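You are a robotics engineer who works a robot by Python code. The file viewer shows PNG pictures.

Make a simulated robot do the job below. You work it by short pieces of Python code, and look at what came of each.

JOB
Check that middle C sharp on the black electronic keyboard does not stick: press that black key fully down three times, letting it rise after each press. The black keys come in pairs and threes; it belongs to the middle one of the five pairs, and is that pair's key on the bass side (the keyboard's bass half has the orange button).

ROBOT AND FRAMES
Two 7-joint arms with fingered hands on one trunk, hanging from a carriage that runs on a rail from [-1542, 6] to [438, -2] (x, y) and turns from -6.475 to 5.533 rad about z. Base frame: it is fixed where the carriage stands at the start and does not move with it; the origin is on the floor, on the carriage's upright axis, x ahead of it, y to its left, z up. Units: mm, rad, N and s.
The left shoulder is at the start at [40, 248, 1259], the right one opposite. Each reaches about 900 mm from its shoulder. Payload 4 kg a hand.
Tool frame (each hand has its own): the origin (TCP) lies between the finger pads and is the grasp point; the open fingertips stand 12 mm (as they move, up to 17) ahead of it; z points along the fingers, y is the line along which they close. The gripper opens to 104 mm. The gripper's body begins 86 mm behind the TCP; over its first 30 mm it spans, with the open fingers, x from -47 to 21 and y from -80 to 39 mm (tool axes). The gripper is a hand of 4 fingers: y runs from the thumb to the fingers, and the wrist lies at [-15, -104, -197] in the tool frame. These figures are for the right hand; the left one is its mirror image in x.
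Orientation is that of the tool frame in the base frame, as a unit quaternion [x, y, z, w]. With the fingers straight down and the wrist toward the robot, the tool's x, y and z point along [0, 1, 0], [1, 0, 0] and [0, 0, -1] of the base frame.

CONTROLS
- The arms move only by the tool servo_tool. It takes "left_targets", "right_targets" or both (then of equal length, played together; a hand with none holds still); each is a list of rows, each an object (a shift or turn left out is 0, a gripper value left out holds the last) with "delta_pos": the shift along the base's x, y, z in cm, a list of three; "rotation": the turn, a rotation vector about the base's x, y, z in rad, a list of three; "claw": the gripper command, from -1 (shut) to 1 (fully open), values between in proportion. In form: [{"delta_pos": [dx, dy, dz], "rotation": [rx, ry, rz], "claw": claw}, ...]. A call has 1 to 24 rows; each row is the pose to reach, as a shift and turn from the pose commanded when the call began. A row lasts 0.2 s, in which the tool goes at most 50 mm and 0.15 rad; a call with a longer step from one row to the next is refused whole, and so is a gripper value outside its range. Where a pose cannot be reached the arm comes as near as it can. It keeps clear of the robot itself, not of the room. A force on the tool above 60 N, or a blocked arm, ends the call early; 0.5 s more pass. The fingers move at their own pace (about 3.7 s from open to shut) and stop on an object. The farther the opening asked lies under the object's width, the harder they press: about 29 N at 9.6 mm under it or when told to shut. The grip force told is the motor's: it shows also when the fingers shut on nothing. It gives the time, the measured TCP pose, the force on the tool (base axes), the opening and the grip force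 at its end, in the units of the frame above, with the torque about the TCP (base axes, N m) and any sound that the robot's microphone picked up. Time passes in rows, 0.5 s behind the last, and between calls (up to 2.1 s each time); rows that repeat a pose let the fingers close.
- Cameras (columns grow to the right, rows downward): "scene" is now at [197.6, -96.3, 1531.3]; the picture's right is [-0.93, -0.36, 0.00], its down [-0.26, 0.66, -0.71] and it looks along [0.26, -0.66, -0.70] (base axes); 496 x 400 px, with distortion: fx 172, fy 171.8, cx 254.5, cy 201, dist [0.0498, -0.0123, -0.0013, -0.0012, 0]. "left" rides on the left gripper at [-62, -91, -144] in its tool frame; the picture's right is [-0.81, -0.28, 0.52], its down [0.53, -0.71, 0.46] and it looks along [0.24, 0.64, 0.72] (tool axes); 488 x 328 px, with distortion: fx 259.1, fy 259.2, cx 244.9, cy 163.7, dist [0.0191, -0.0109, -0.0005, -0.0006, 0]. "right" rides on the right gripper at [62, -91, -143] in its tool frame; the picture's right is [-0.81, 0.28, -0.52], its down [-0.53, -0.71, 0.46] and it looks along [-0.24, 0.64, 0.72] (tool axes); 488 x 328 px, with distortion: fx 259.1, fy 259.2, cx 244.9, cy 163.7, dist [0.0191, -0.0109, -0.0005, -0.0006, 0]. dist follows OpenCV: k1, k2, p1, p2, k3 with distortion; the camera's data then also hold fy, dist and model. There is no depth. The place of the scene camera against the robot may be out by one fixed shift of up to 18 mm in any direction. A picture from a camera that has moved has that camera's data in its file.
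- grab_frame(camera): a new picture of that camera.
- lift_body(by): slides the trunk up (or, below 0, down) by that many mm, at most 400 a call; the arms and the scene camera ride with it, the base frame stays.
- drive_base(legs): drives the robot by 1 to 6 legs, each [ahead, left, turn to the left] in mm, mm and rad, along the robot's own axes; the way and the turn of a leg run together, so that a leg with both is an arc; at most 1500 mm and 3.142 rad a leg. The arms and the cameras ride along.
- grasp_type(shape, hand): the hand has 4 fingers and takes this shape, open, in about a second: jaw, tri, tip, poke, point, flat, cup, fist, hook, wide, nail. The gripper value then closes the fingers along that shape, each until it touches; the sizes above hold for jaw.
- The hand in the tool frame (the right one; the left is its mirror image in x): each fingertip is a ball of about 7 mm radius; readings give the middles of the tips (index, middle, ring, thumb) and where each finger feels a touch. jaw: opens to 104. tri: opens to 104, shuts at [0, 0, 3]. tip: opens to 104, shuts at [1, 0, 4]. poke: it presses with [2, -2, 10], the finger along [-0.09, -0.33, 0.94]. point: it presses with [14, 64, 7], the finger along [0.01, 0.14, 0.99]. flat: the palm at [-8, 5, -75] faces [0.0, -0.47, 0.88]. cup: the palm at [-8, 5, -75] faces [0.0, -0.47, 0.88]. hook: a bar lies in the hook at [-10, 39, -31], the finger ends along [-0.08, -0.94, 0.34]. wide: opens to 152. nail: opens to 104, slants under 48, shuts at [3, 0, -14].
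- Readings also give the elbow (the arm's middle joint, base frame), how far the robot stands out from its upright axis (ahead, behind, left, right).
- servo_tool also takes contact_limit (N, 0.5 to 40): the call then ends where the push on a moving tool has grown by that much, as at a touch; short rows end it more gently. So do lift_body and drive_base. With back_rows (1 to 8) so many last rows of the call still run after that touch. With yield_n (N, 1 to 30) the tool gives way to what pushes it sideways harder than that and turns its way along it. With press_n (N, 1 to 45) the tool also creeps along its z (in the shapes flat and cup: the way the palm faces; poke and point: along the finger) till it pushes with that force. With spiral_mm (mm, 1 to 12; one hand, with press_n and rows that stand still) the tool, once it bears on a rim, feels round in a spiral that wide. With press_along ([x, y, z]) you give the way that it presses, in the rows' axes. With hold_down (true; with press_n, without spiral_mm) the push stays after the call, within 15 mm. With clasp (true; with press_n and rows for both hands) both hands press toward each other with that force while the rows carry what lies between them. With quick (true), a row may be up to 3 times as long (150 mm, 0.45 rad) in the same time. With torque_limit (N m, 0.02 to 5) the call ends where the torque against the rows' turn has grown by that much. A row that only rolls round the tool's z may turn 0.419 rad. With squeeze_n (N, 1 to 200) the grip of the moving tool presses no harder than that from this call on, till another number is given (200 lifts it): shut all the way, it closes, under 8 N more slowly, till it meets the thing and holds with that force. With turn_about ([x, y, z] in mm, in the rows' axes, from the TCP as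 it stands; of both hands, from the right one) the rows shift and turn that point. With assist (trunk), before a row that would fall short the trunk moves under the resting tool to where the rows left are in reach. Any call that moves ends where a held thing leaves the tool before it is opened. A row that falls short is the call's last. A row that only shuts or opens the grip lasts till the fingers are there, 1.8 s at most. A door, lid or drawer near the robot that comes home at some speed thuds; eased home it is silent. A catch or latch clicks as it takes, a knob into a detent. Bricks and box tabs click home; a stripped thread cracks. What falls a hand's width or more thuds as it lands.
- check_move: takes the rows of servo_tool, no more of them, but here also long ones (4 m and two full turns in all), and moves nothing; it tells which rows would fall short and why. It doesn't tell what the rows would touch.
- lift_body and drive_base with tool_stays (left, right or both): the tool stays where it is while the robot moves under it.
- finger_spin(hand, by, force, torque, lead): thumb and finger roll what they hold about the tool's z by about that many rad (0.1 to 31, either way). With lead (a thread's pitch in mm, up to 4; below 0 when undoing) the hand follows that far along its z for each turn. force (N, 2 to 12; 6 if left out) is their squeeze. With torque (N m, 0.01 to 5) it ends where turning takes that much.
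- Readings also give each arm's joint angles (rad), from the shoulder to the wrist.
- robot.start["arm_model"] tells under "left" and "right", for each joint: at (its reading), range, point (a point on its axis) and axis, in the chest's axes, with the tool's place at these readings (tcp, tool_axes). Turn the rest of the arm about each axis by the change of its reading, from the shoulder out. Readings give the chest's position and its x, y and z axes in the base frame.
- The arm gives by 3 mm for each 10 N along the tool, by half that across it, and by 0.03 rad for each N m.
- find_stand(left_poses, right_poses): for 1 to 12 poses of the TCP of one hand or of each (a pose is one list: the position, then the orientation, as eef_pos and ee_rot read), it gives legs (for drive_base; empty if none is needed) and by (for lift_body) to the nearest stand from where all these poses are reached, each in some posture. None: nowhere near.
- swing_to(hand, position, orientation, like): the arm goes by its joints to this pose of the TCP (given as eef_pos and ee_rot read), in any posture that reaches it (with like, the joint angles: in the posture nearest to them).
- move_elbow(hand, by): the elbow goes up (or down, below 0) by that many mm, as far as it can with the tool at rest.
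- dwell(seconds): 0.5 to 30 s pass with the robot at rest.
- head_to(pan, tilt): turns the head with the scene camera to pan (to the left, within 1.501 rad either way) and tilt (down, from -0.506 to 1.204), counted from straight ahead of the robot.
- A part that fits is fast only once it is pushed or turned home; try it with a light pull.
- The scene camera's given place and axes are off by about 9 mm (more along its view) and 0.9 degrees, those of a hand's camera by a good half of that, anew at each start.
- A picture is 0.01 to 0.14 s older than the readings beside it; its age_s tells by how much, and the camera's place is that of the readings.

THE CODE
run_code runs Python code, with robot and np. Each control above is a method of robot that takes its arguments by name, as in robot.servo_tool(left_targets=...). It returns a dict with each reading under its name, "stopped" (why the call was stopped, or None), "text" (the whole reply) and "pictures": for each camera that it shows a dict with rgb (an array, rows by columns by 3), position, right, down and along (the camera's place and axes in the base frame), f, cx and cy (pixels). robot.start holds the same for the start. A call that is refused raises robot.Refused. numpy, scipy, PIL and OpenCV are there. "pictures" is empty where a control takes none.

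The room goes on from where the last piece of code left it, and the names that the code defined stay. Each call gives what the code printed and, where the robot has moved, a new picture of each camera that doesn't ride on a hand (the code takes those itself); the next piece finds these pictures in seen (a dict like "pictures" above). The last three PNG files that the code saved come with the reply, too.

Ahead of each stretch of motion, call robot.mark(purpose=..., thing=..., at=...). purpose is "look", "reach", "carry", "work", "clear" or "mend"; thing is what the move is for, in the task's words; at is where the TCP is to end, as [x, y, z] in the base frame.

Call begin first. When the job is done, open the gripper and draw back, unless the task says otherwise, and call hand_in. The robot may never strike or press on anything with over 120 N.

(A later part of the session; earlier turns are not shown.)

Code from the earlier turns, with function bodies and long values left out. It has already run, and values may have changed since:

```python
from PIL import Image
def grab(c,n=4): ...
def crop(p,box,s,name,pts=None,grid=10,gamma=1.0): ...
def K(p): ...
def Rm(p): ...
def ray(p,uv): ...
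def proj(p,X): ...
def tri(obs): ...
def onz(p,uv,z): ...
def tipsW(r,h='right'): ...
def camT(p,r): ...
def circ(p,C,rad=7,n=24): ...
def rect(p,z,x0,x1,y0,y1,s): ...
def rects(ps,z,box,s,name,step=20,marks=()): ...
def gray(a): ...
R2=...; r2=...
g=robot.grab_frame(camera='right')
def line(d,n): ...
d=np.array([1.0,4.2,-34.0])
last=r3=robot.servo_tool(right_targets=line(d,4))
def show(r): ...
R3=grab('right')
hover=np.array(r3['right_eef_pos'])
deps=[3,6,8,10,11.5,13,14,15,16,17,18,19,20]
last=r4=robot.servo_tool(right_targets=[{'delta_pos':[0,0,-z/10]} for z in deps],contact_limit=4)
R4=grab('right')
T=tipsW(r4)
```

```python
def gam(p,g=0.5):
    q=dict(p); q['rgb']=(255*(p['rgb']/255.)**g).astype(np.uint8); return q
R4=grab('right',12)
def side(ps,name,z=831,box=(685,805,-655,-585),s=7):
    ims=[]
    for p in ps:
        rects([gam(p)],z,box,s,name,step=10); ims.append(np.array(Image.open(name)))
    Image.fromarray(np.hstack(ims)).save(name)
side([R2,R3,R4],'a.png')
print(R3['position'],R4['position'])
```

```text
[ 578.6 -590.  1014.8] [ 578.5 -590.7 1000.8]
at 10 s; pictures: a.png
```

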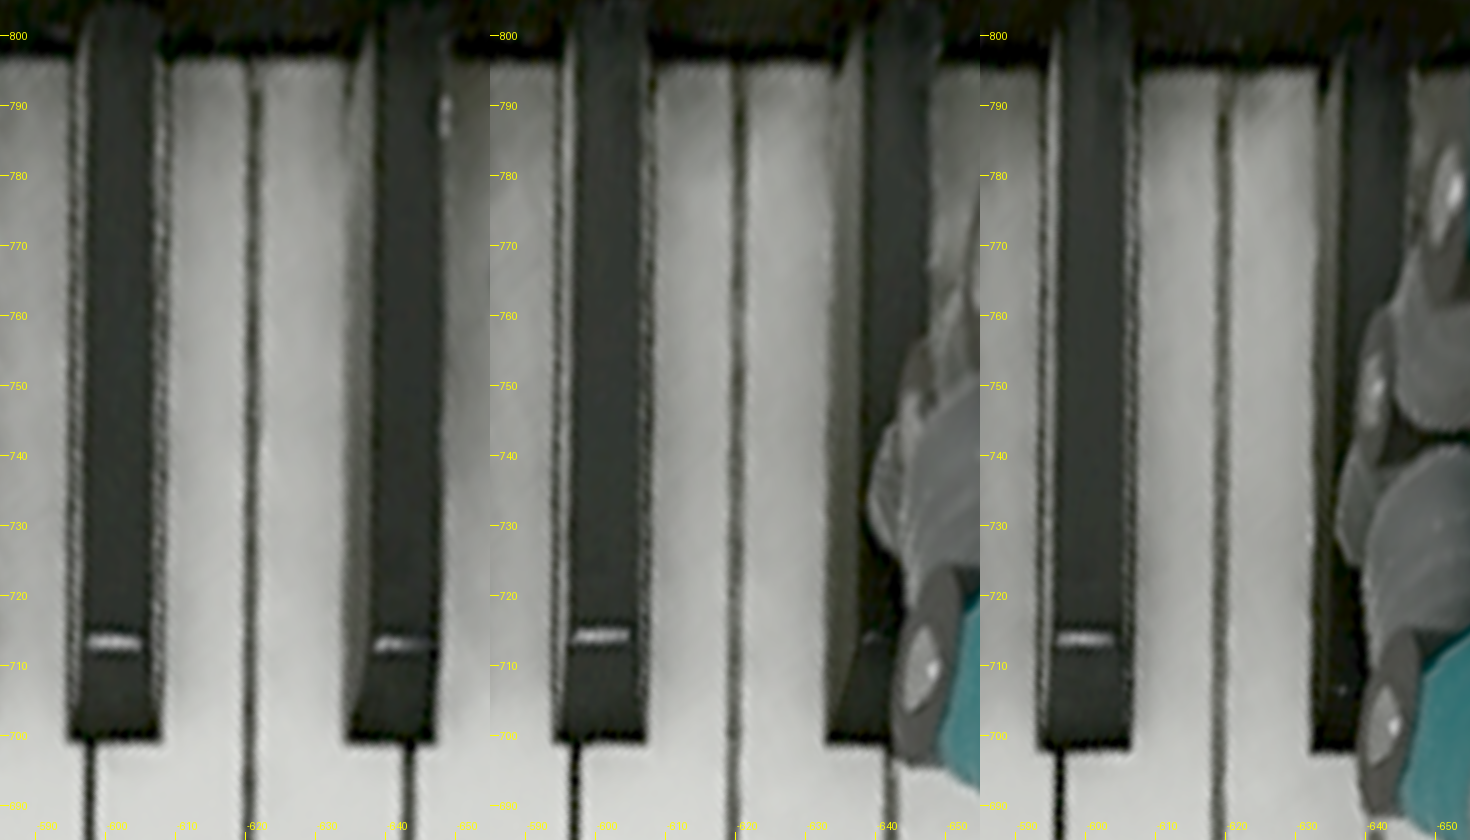

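```python
robot.mark(purpose='work',thing='middle C sharp key: let it rise after the first press',at=[float(x) for x in np.array(last['right_eef_pos'])+[0,0,19]])
last=r5=robot.servo_tool(right_targets=line([0,0,19],3))
show(r5)
R5=grab('right',8)
crop(R5,(0,0,488,328),3,'a.png',grid=20)
side([R3,R4,R5],'b.png')
rects([R5],841,(690,760,-680,-590),10,'c.png',step=5,marks=[tipsW(r5)[0]]); print(R5['position'])
```

```text
None
t: 11.4
right_eef_pos: [655.2, -652.2, 867.1]
right_ee_rot: [0.705, 0.707, -0.034, -0.035]
right_ft_force: [-0.1, 0.0, -0.4]
right_wrist_torque: [0.01, -0.02, 0.0]
right_opening: 95.9
right_finger_force: 0.1
right_shape: point
right_fingertips: [[14.3, 62.5, 0.6], [-10.7, -6.9, -57.4], [-24.8, -9.1, -62.3], [16.8, 29.8, -27.3]]
right_joint angles: [-0.798, 2.162, -0.456, 1.457, 0.846, 0.356, 1.306]
right_elbow: [417.0, -523.5, 1361.0]
right joints allow a turn about the tool's z of: [2.094, -0.698]
tip [ 717.3 -637.7  860.4]
[ 578.6 -589.4 1019.4]
at 11 s; pictures: scene, a.png, b.png, c.png
```

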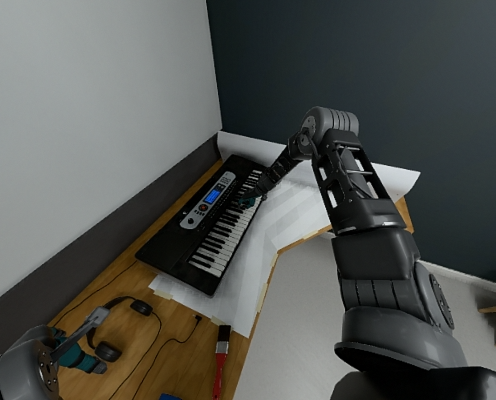

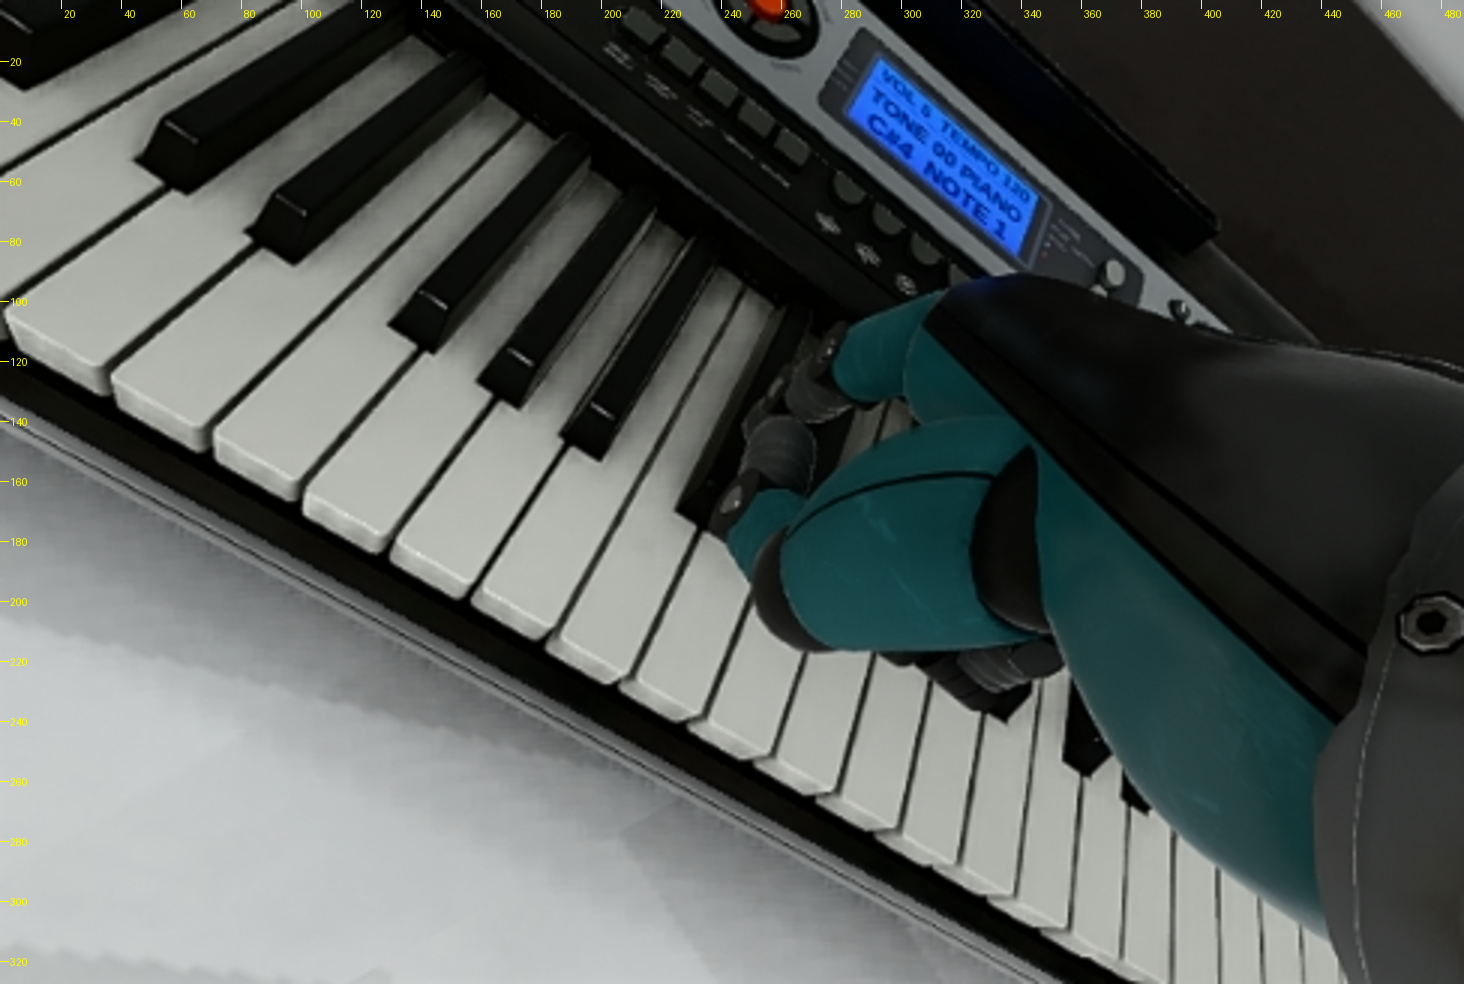

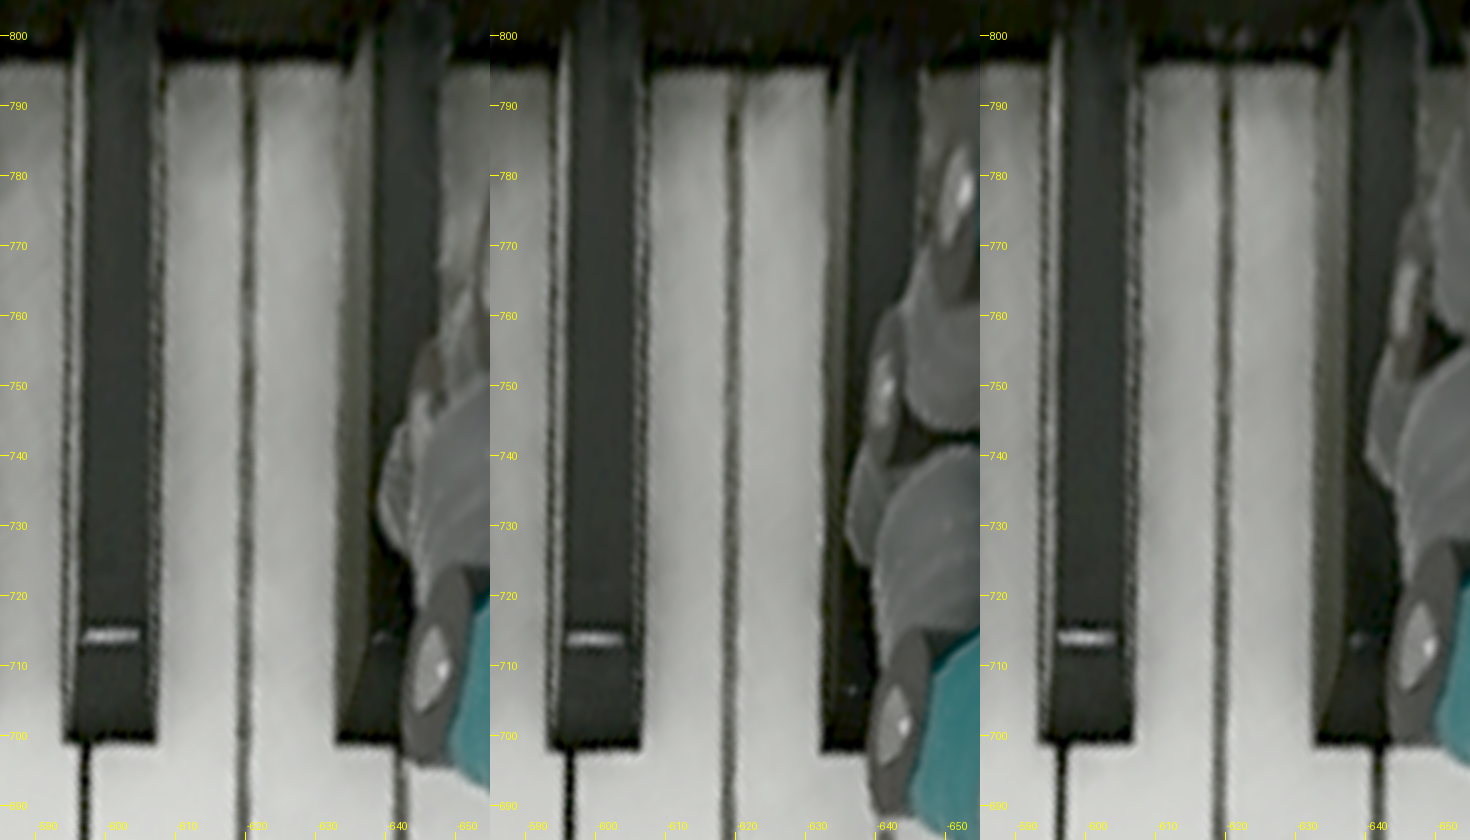

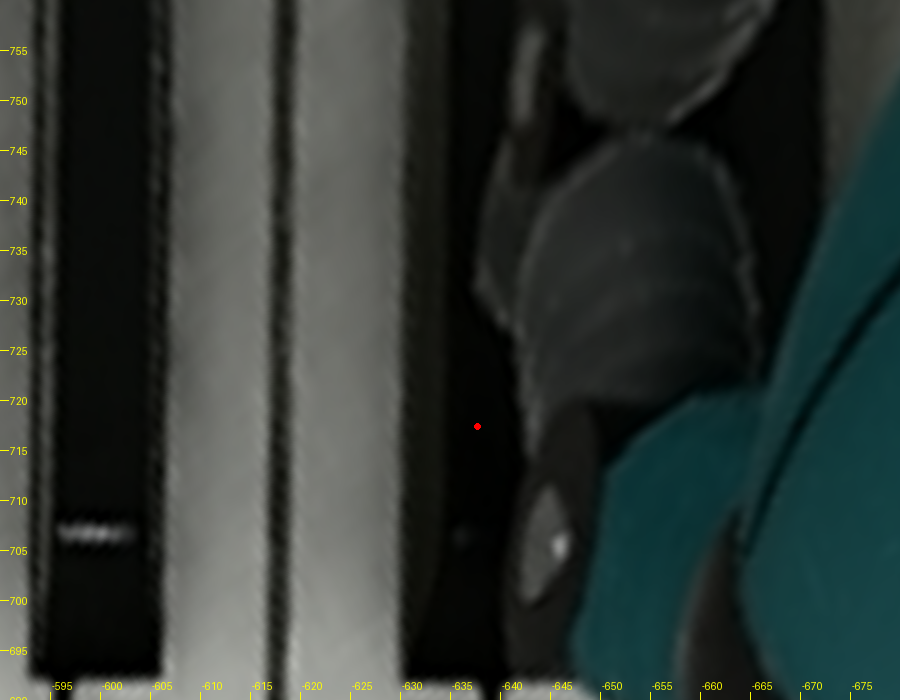

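```python
deps=[4,8,12,15,17,18.5,19.5,20.5,21.5,22.5,23.5,24.5]
robot.mark(purpose='work',thing='middle C sharp key: second press',at=[656,-653,850])
last=r6=robot.servo_tool(right_targets=[{'delta_pos':[0,0,-z/10]} for z in deps],contact_limit=4)
show(r6); R6=grab('right',8)
robot.mark(purpose='work',thing='middle C sharp key: let it rise after the second press',at=[656,-653,868])
last=r7=robot.servo_tool(right_targets=line([0,0,19],3))
show(r7); R7=grab('right',8)
crop(R6,(0,0,488,328),3,'a.png',grid=20)
side([R4,R6,R7],'b.png')
crop(R7,(180,0,400,200),4,'c.png',grid=20); print(R6['position'],R7['position'])
```

```text
stopped in row 8 (right hand): the force on the tool changed by as much as was asked; the commanded pose now lies on the row's line, as far along as the tool got
t: 13.6
right_eef_pos: [656.3, -653.1, 851.7]
right_ee_rot: [0.705, 0.707, -0.033, -0.035]
right_ft_force: [-0.4, 0.3, 0.8]
right_wrist_torque: [-0.01, -0.07, 0.0]
right_opening: 95.9
right_finger_force: 0.1
right_shape: point
right_fingertips: [[13.2, 62.6, 0.0], [-10.7, -6.9, -57.4], [-24.8, -9.1, -62.3], [16.8, 29.8, -27.3]]
right_touch: [[12.4, 66.0, 6.3], -, -, -]
right_joint angles: [-0.855, 2.122, -0.393, 1.426, 0.84, 0.34, 1.288]
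right_elbow: [412.9, -530.2, 1340.3]
right joints allow a turn about the tool's z of: [1.92, -0.524]
heard: click
stopped in row 8 (right hand): the force on the tool changed by as much as was asked; the commanded pose now lies on the row's line, as far along as the tool got
tip [ 718.6 -639.7  845.7]
None
t: 14.7
right_eef_pos: [656.3, -651.4, 869.0]
right_ee_rot: [0.705, 0.707, -0.034, -0.035]
right_ft_force: [0.1, -1.3, 0.8]
right_wrist_torque: [-0.01, -0.01, -0.03]
right_opening: 95.9
right_finger_force: 0.0
right_shape: point
right_fingertips: [[13.6, 61.6, 0.7], [-10.7, -6.9, -57.4], [-24.8, -9.1, -62.3], [16.8, 29.8, -27.3]]
right_joint angles: [-0.798, 2.162, -0.454, 1.456, 0.84, 0.356, 1.314]
right_elbow: [416.7, -526.1, 1355.2]
right joints allow a turn about the tool's z of: [2.094, -0.698]
tip [ 717.5 -637.6  862.3]
[ 578.2 -589.2 1002.6] [ 579.2 -590.2 1020.6]
at 15 s; pictures: scene, a.png, b.png, c.png
```

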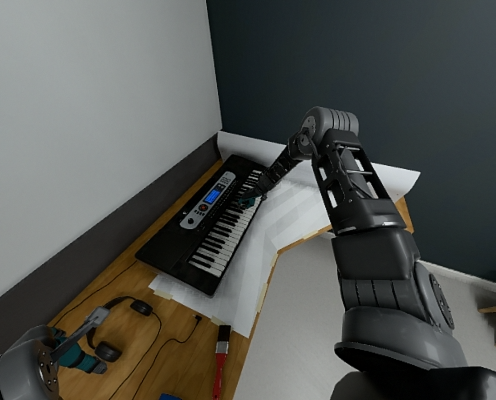

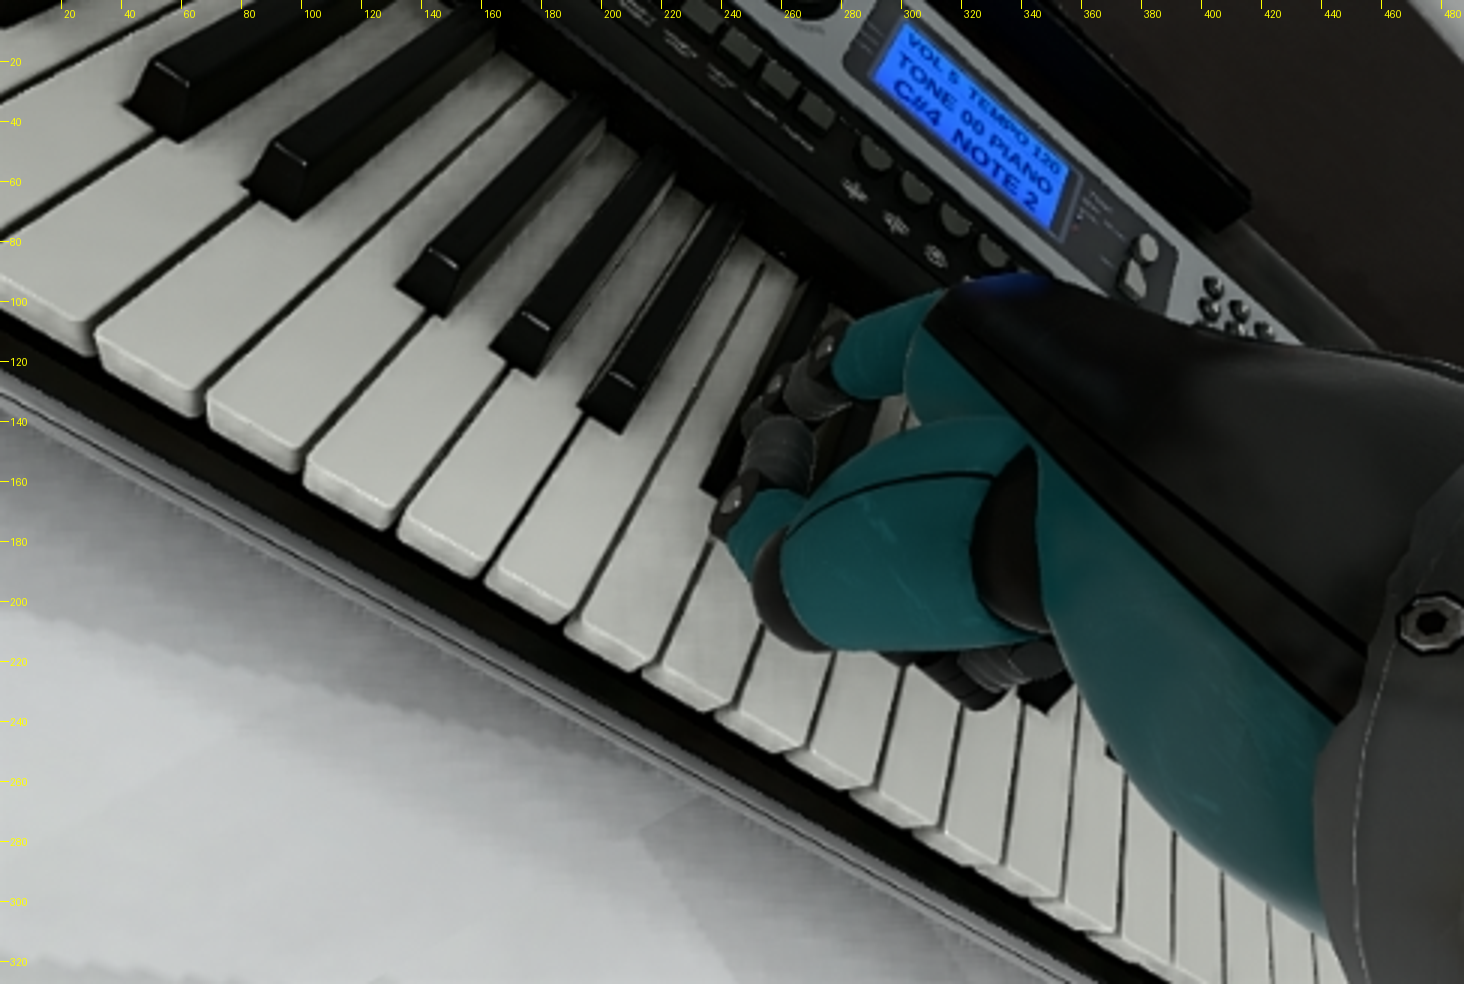

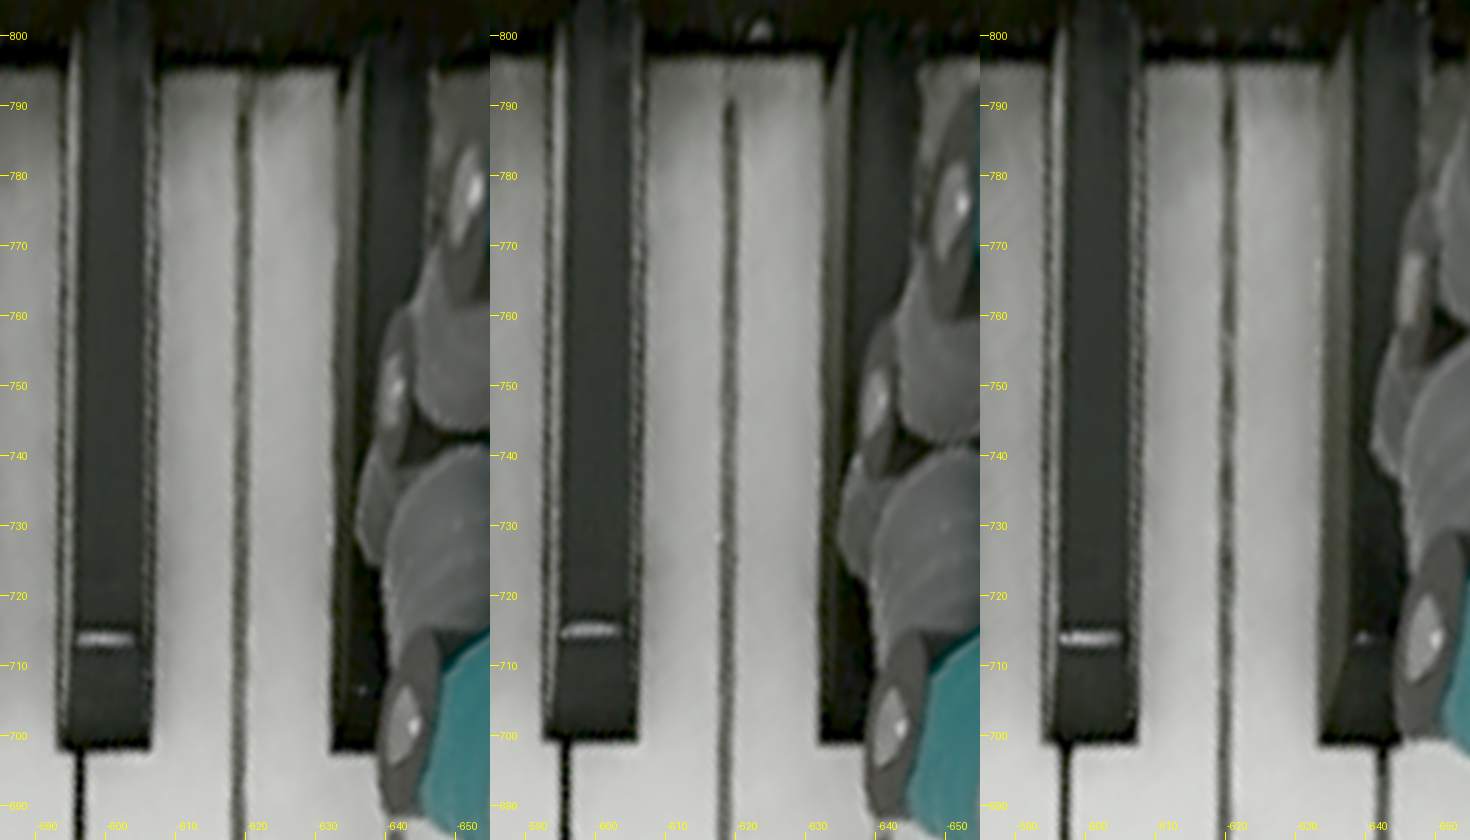

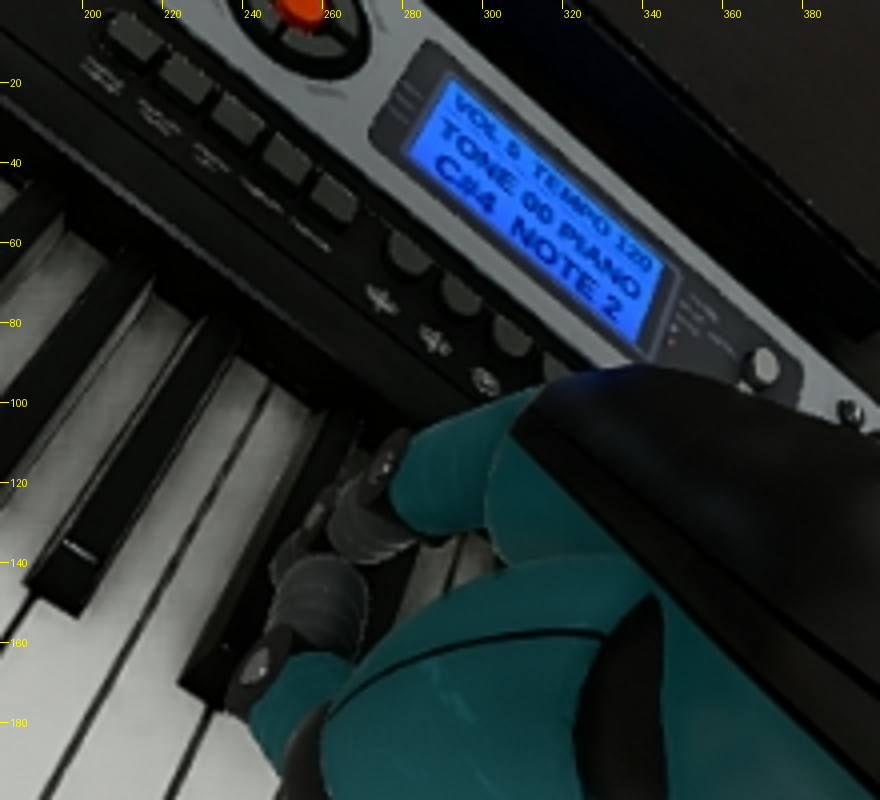

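```python
robot.mark(purpose='work',thing='middle C sharp key: third press',at=[656,-653,850])
last=r8=robot.servo_tool(right_targets=[{'delta_pos':[0,0,-z/10]} for z in deps],contact_limit=4)
show(r8); R8=grab('right',8)
crop(R8,(0,0,488,328),3,'a.png',grid=20)
side([R4,R6,R8],'b.png')
```

```text
stopped in row 9 (right hand): the force on the tool changed by as much as was asked; the commanded pose now lies on the row's line, as far along as the tool got
t: 17.0
right_eef_pos: [656.5, -651.6, 850.1]
right_ee_rot: [0.705, 0.707, -0.033, -0.035]
right_ft_force: [0.6, 0.2, 0.9]
right_wrist_torque: [0.03, -0.06, -0.01]
right_opening: 0.1
right_finger_force: 0.1
right_shape: point
right_fingertips: [[14.1, 62.9, 0.3], [-10.7, -6.9, -57.4], [-24.8, -9.1, -62.3], [16.8, 29.8, -27.3]]
right_touch: [[14.3, 63.3, 5.6], -, -, -]
right_joint angles: [-0.855, 2.121, -0.393, 1.424, 0.831, 0.34, 1.295]
right_elbow: [414.4, -529.7, 1344.8]
right joints allow a turn about the tool's z of: [1.92, -0.524]
heard: click
stopped in row 9 (right hand): the force on the tool changed by as much as was asked; the commanded pose now lies on the row's line, as far along as the tool got
tip [ 719.  -637.3  843.8]
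at 17 s; pictures: scene, a.png, b.png
```

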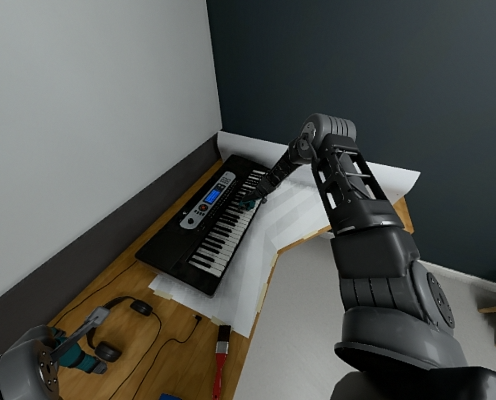

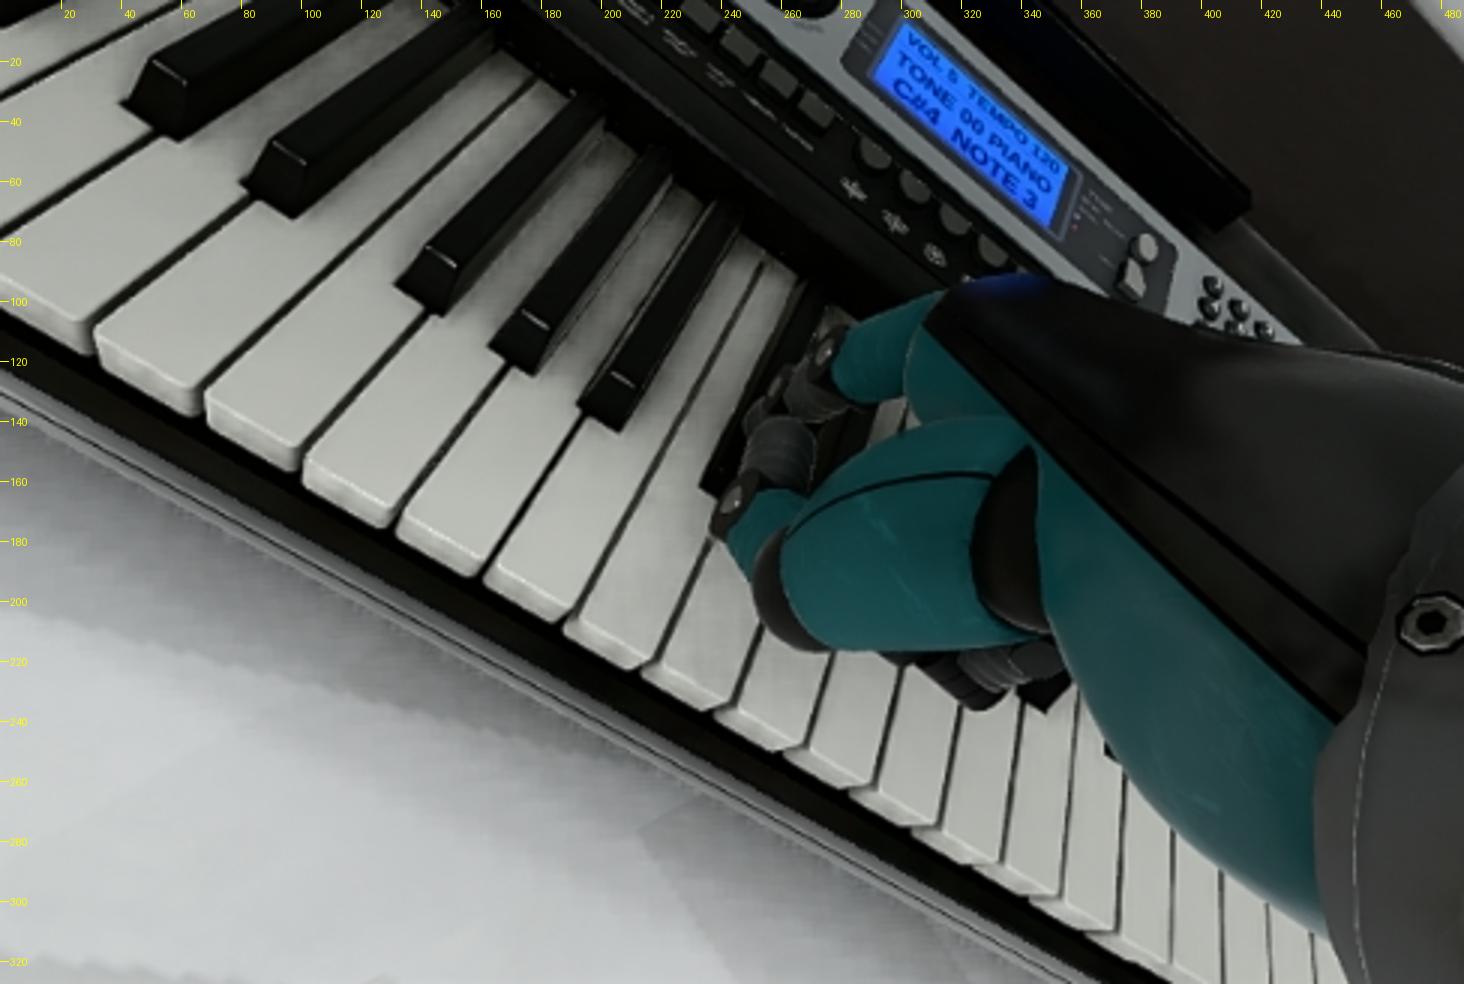

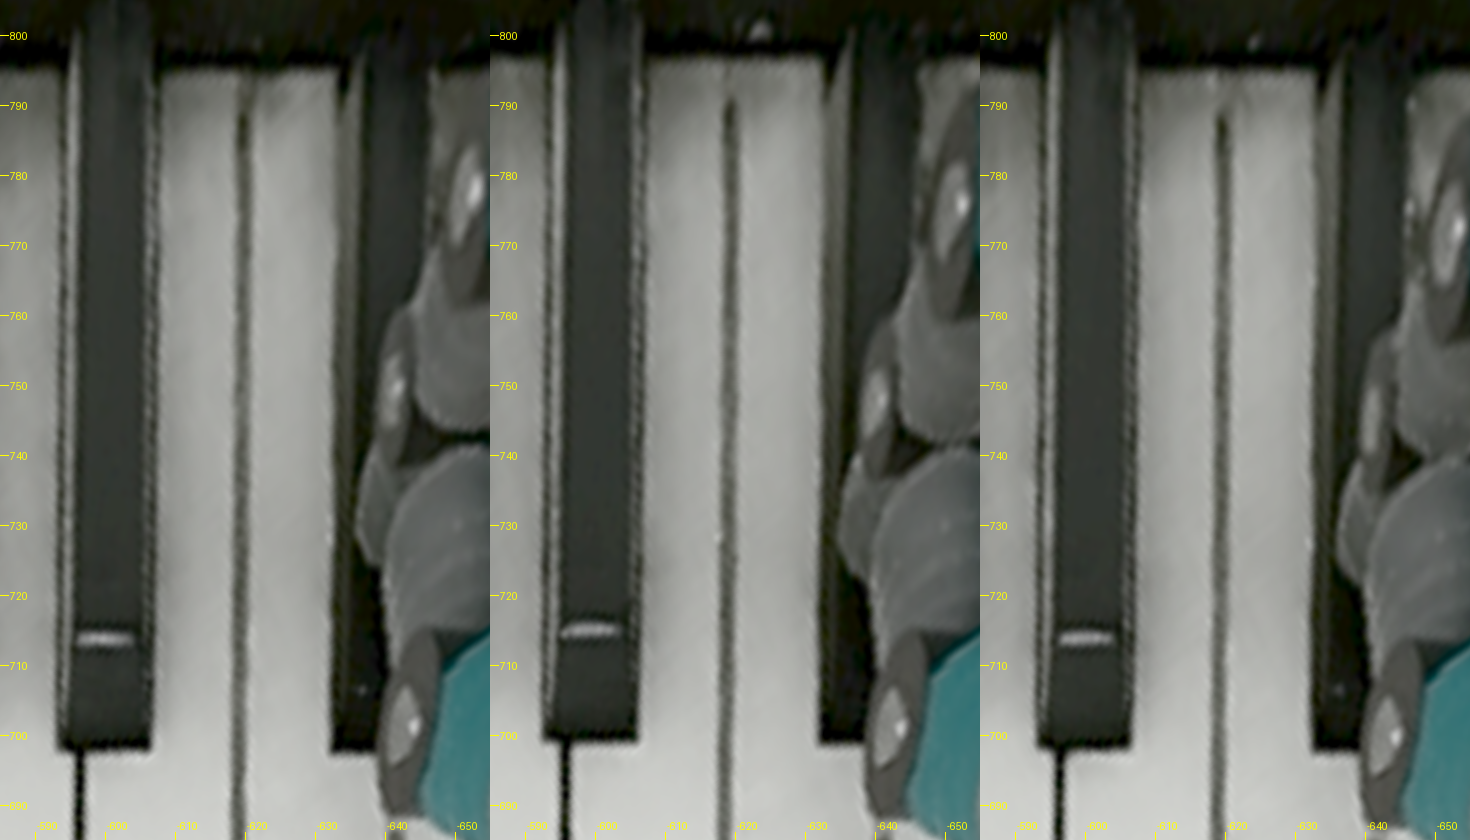

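```python
n=8; rows=[]
for i in range(1,n+1):
    t=i/n; s=t*t*(3-2*t); sx=max(0,(s-0.16)/0.84)**1.5
    rows.append({'delta_pos':[-9*sx,-3*sx,15*s],'claw':1})
c=robot.check_move(right_targets=rows); print(c['text'])
robot.mark(purpose='clear',thing='middle C sharp key of the black keyboard',at=[566,-682,1000])
last=r9=robot.servo_tool(right_targets=rows); show(r9)
last=robot.grasp_type(shape='jaw',hand='right'); show(last)
R9=grab('right',8); S9=grab('scene')
crop(R9,(0,0,488,328),3,'a.png',grid=20)
rects([gam(R2,.7),gam(R9,.7)],831,(630,810,-800,-440),4,'b.png')
crop(R9,(180,20,320,180),7,'c.png',grid=20)
```

```text
every row is in reach
right fingertips at the last pose, as now bent (base frame): [[629.0, -668.0, 995.0], [565.0, -692.0, 1058.0], [563.0, -707.0, 1064.0], [599.0, -665.0, 1025.0]]
None
t: 19.0
right_eef_pos: [564.5, -683.2, 1003.1]
right_ee_rot: [0.705, 0.707, -0.034, -0.035]
right_ft_force: [-0.2, -0.1, 0.3]
right_wrist_torque: [0.02, -0.03, 0.03]
right_opening: 96.1
right_finger_force: 0.1
right_shape: point
right_fingertips: [[14.6, 61.6, -0.2], [-10.7, -6.9, -57.4], [-24.8, -9.1, -62.3], [16.8, 29.8, -27.3]]
right_joint angles: [-0.335, 2.409, -0.993, 1.681, 0.827, 0.599, 1.306]
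right_elbow: [366.3, -485.5, 1463.8]
right joints allow a turn about the tool's z of: [3.665, -6.283]
tip [ 625.8 -668.4  997.3]
None
t: 19.9
right_eef_pos: [565.0, -683.3, 1002.8]
right_ee_rot: [0.705, 0.707, -0.034, -0.035]
right_ft_force: [1.1, -0.1, -0.4]
right_wrist_torque: [0.01, -0.01, 0.0]
right_opening: 92.3
right_finger_force: 0.1
right_shape: jaw
right_fingertips: [[5.6, 58.9, 1.7], [-11.0, 51.5, 5.3], [-27.5, 49.3, 2.2], [0.9, -53.8, 3.7]]
right_joint angles: [-0.337, 2.407, -0.991, 1.679, 0.827, 0.599, 1.307]
right_elbow: [366.4, -484.9, 1463.3]
tip [ 623.4 -677.5  995.4]
at 20 s; pictures: scene, a.png, b.png, c.png
```

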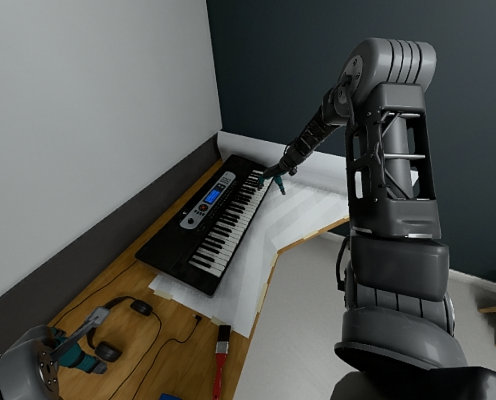

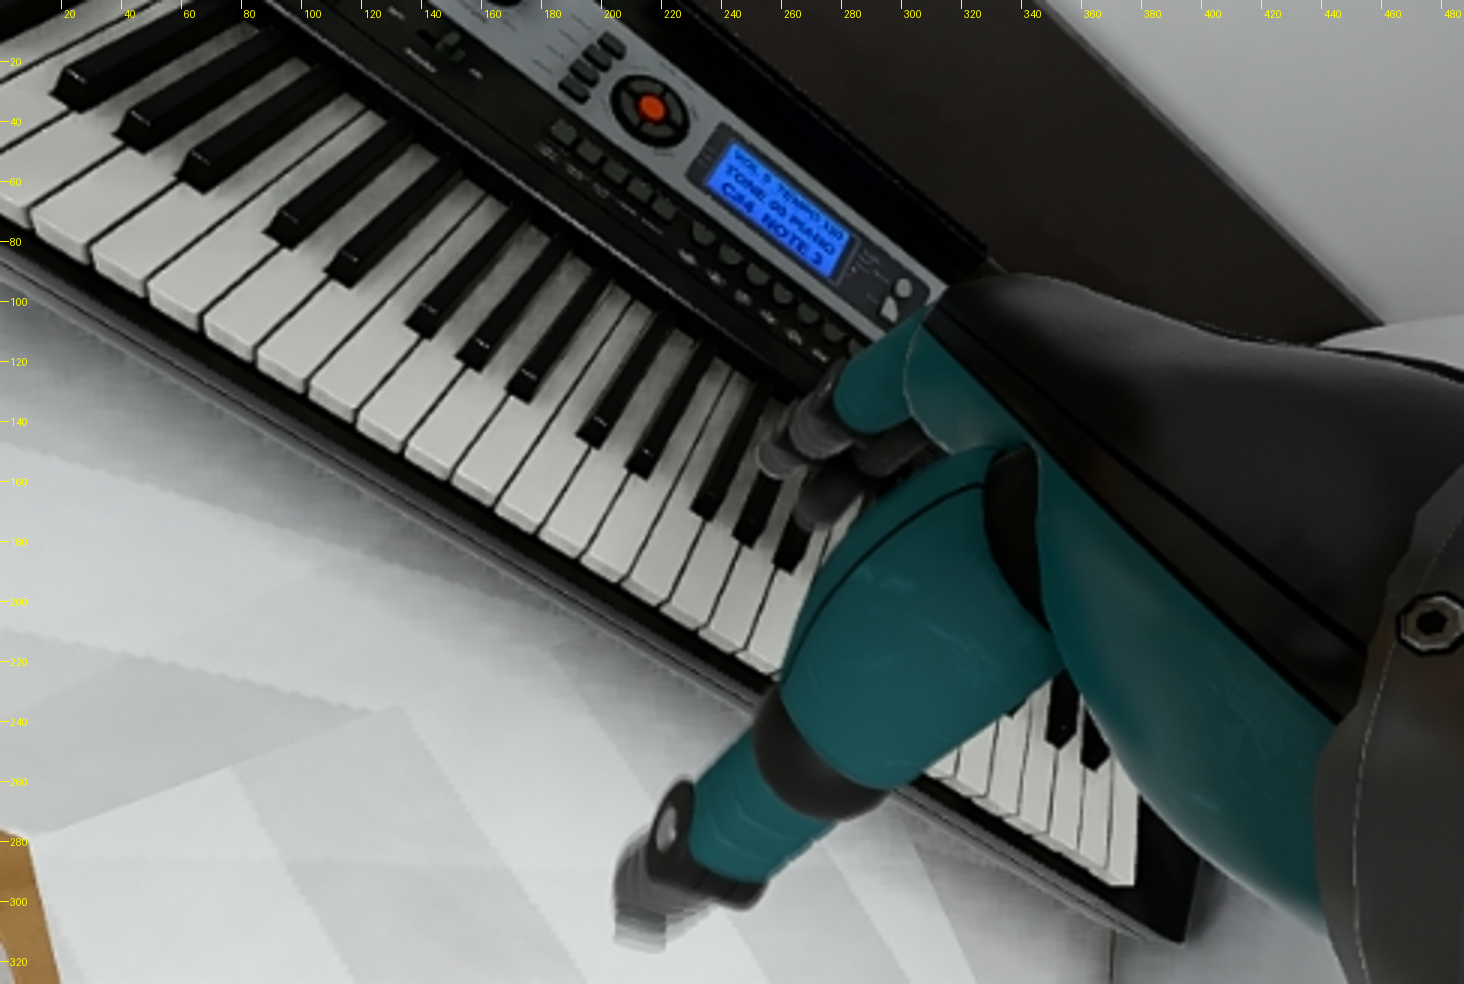

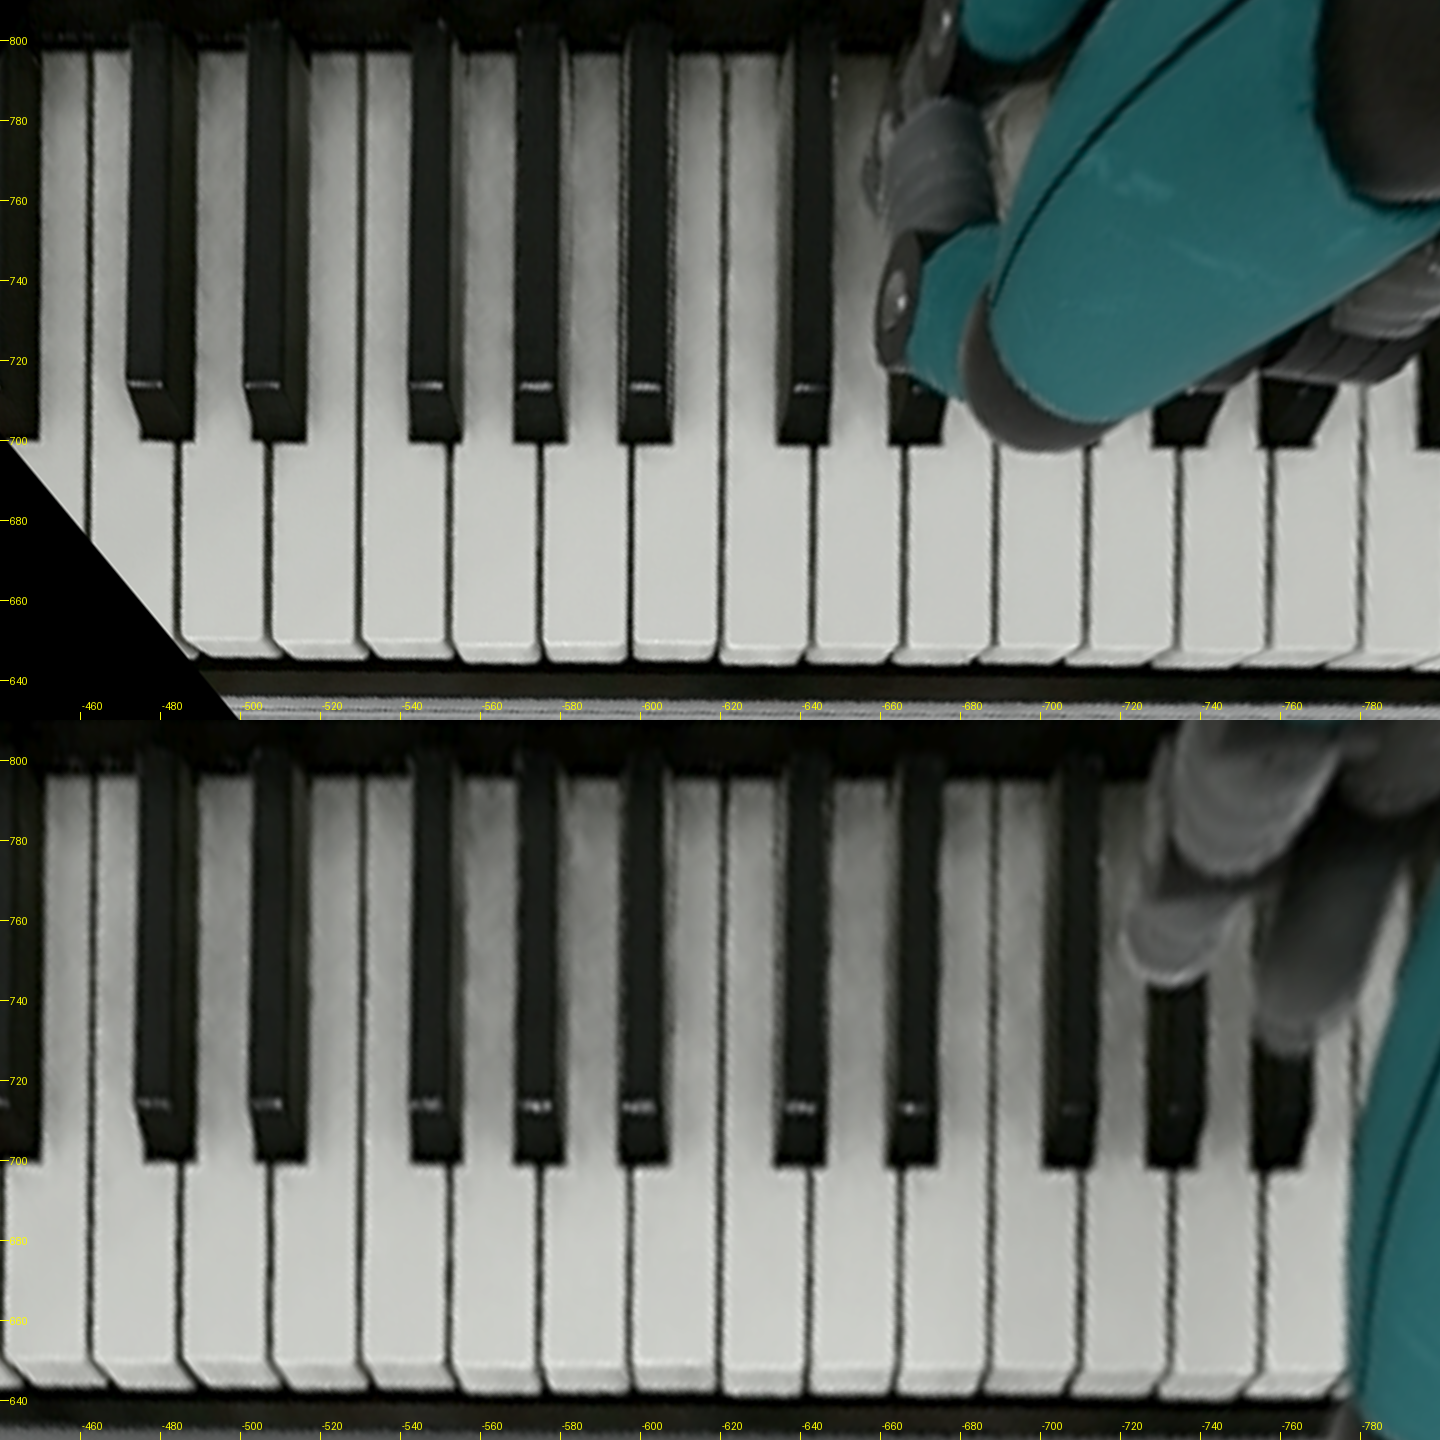

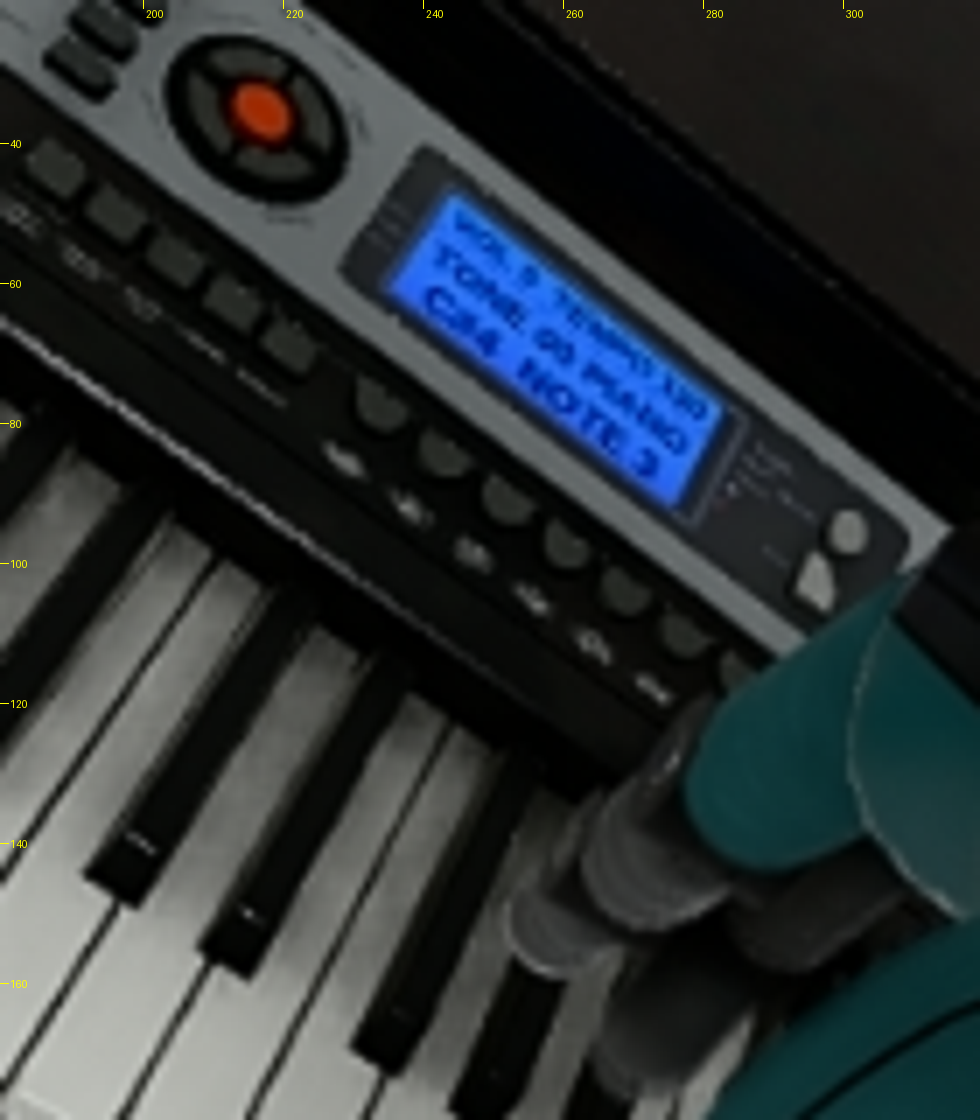

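Request:
hand_in()

```text
Handed in.
```

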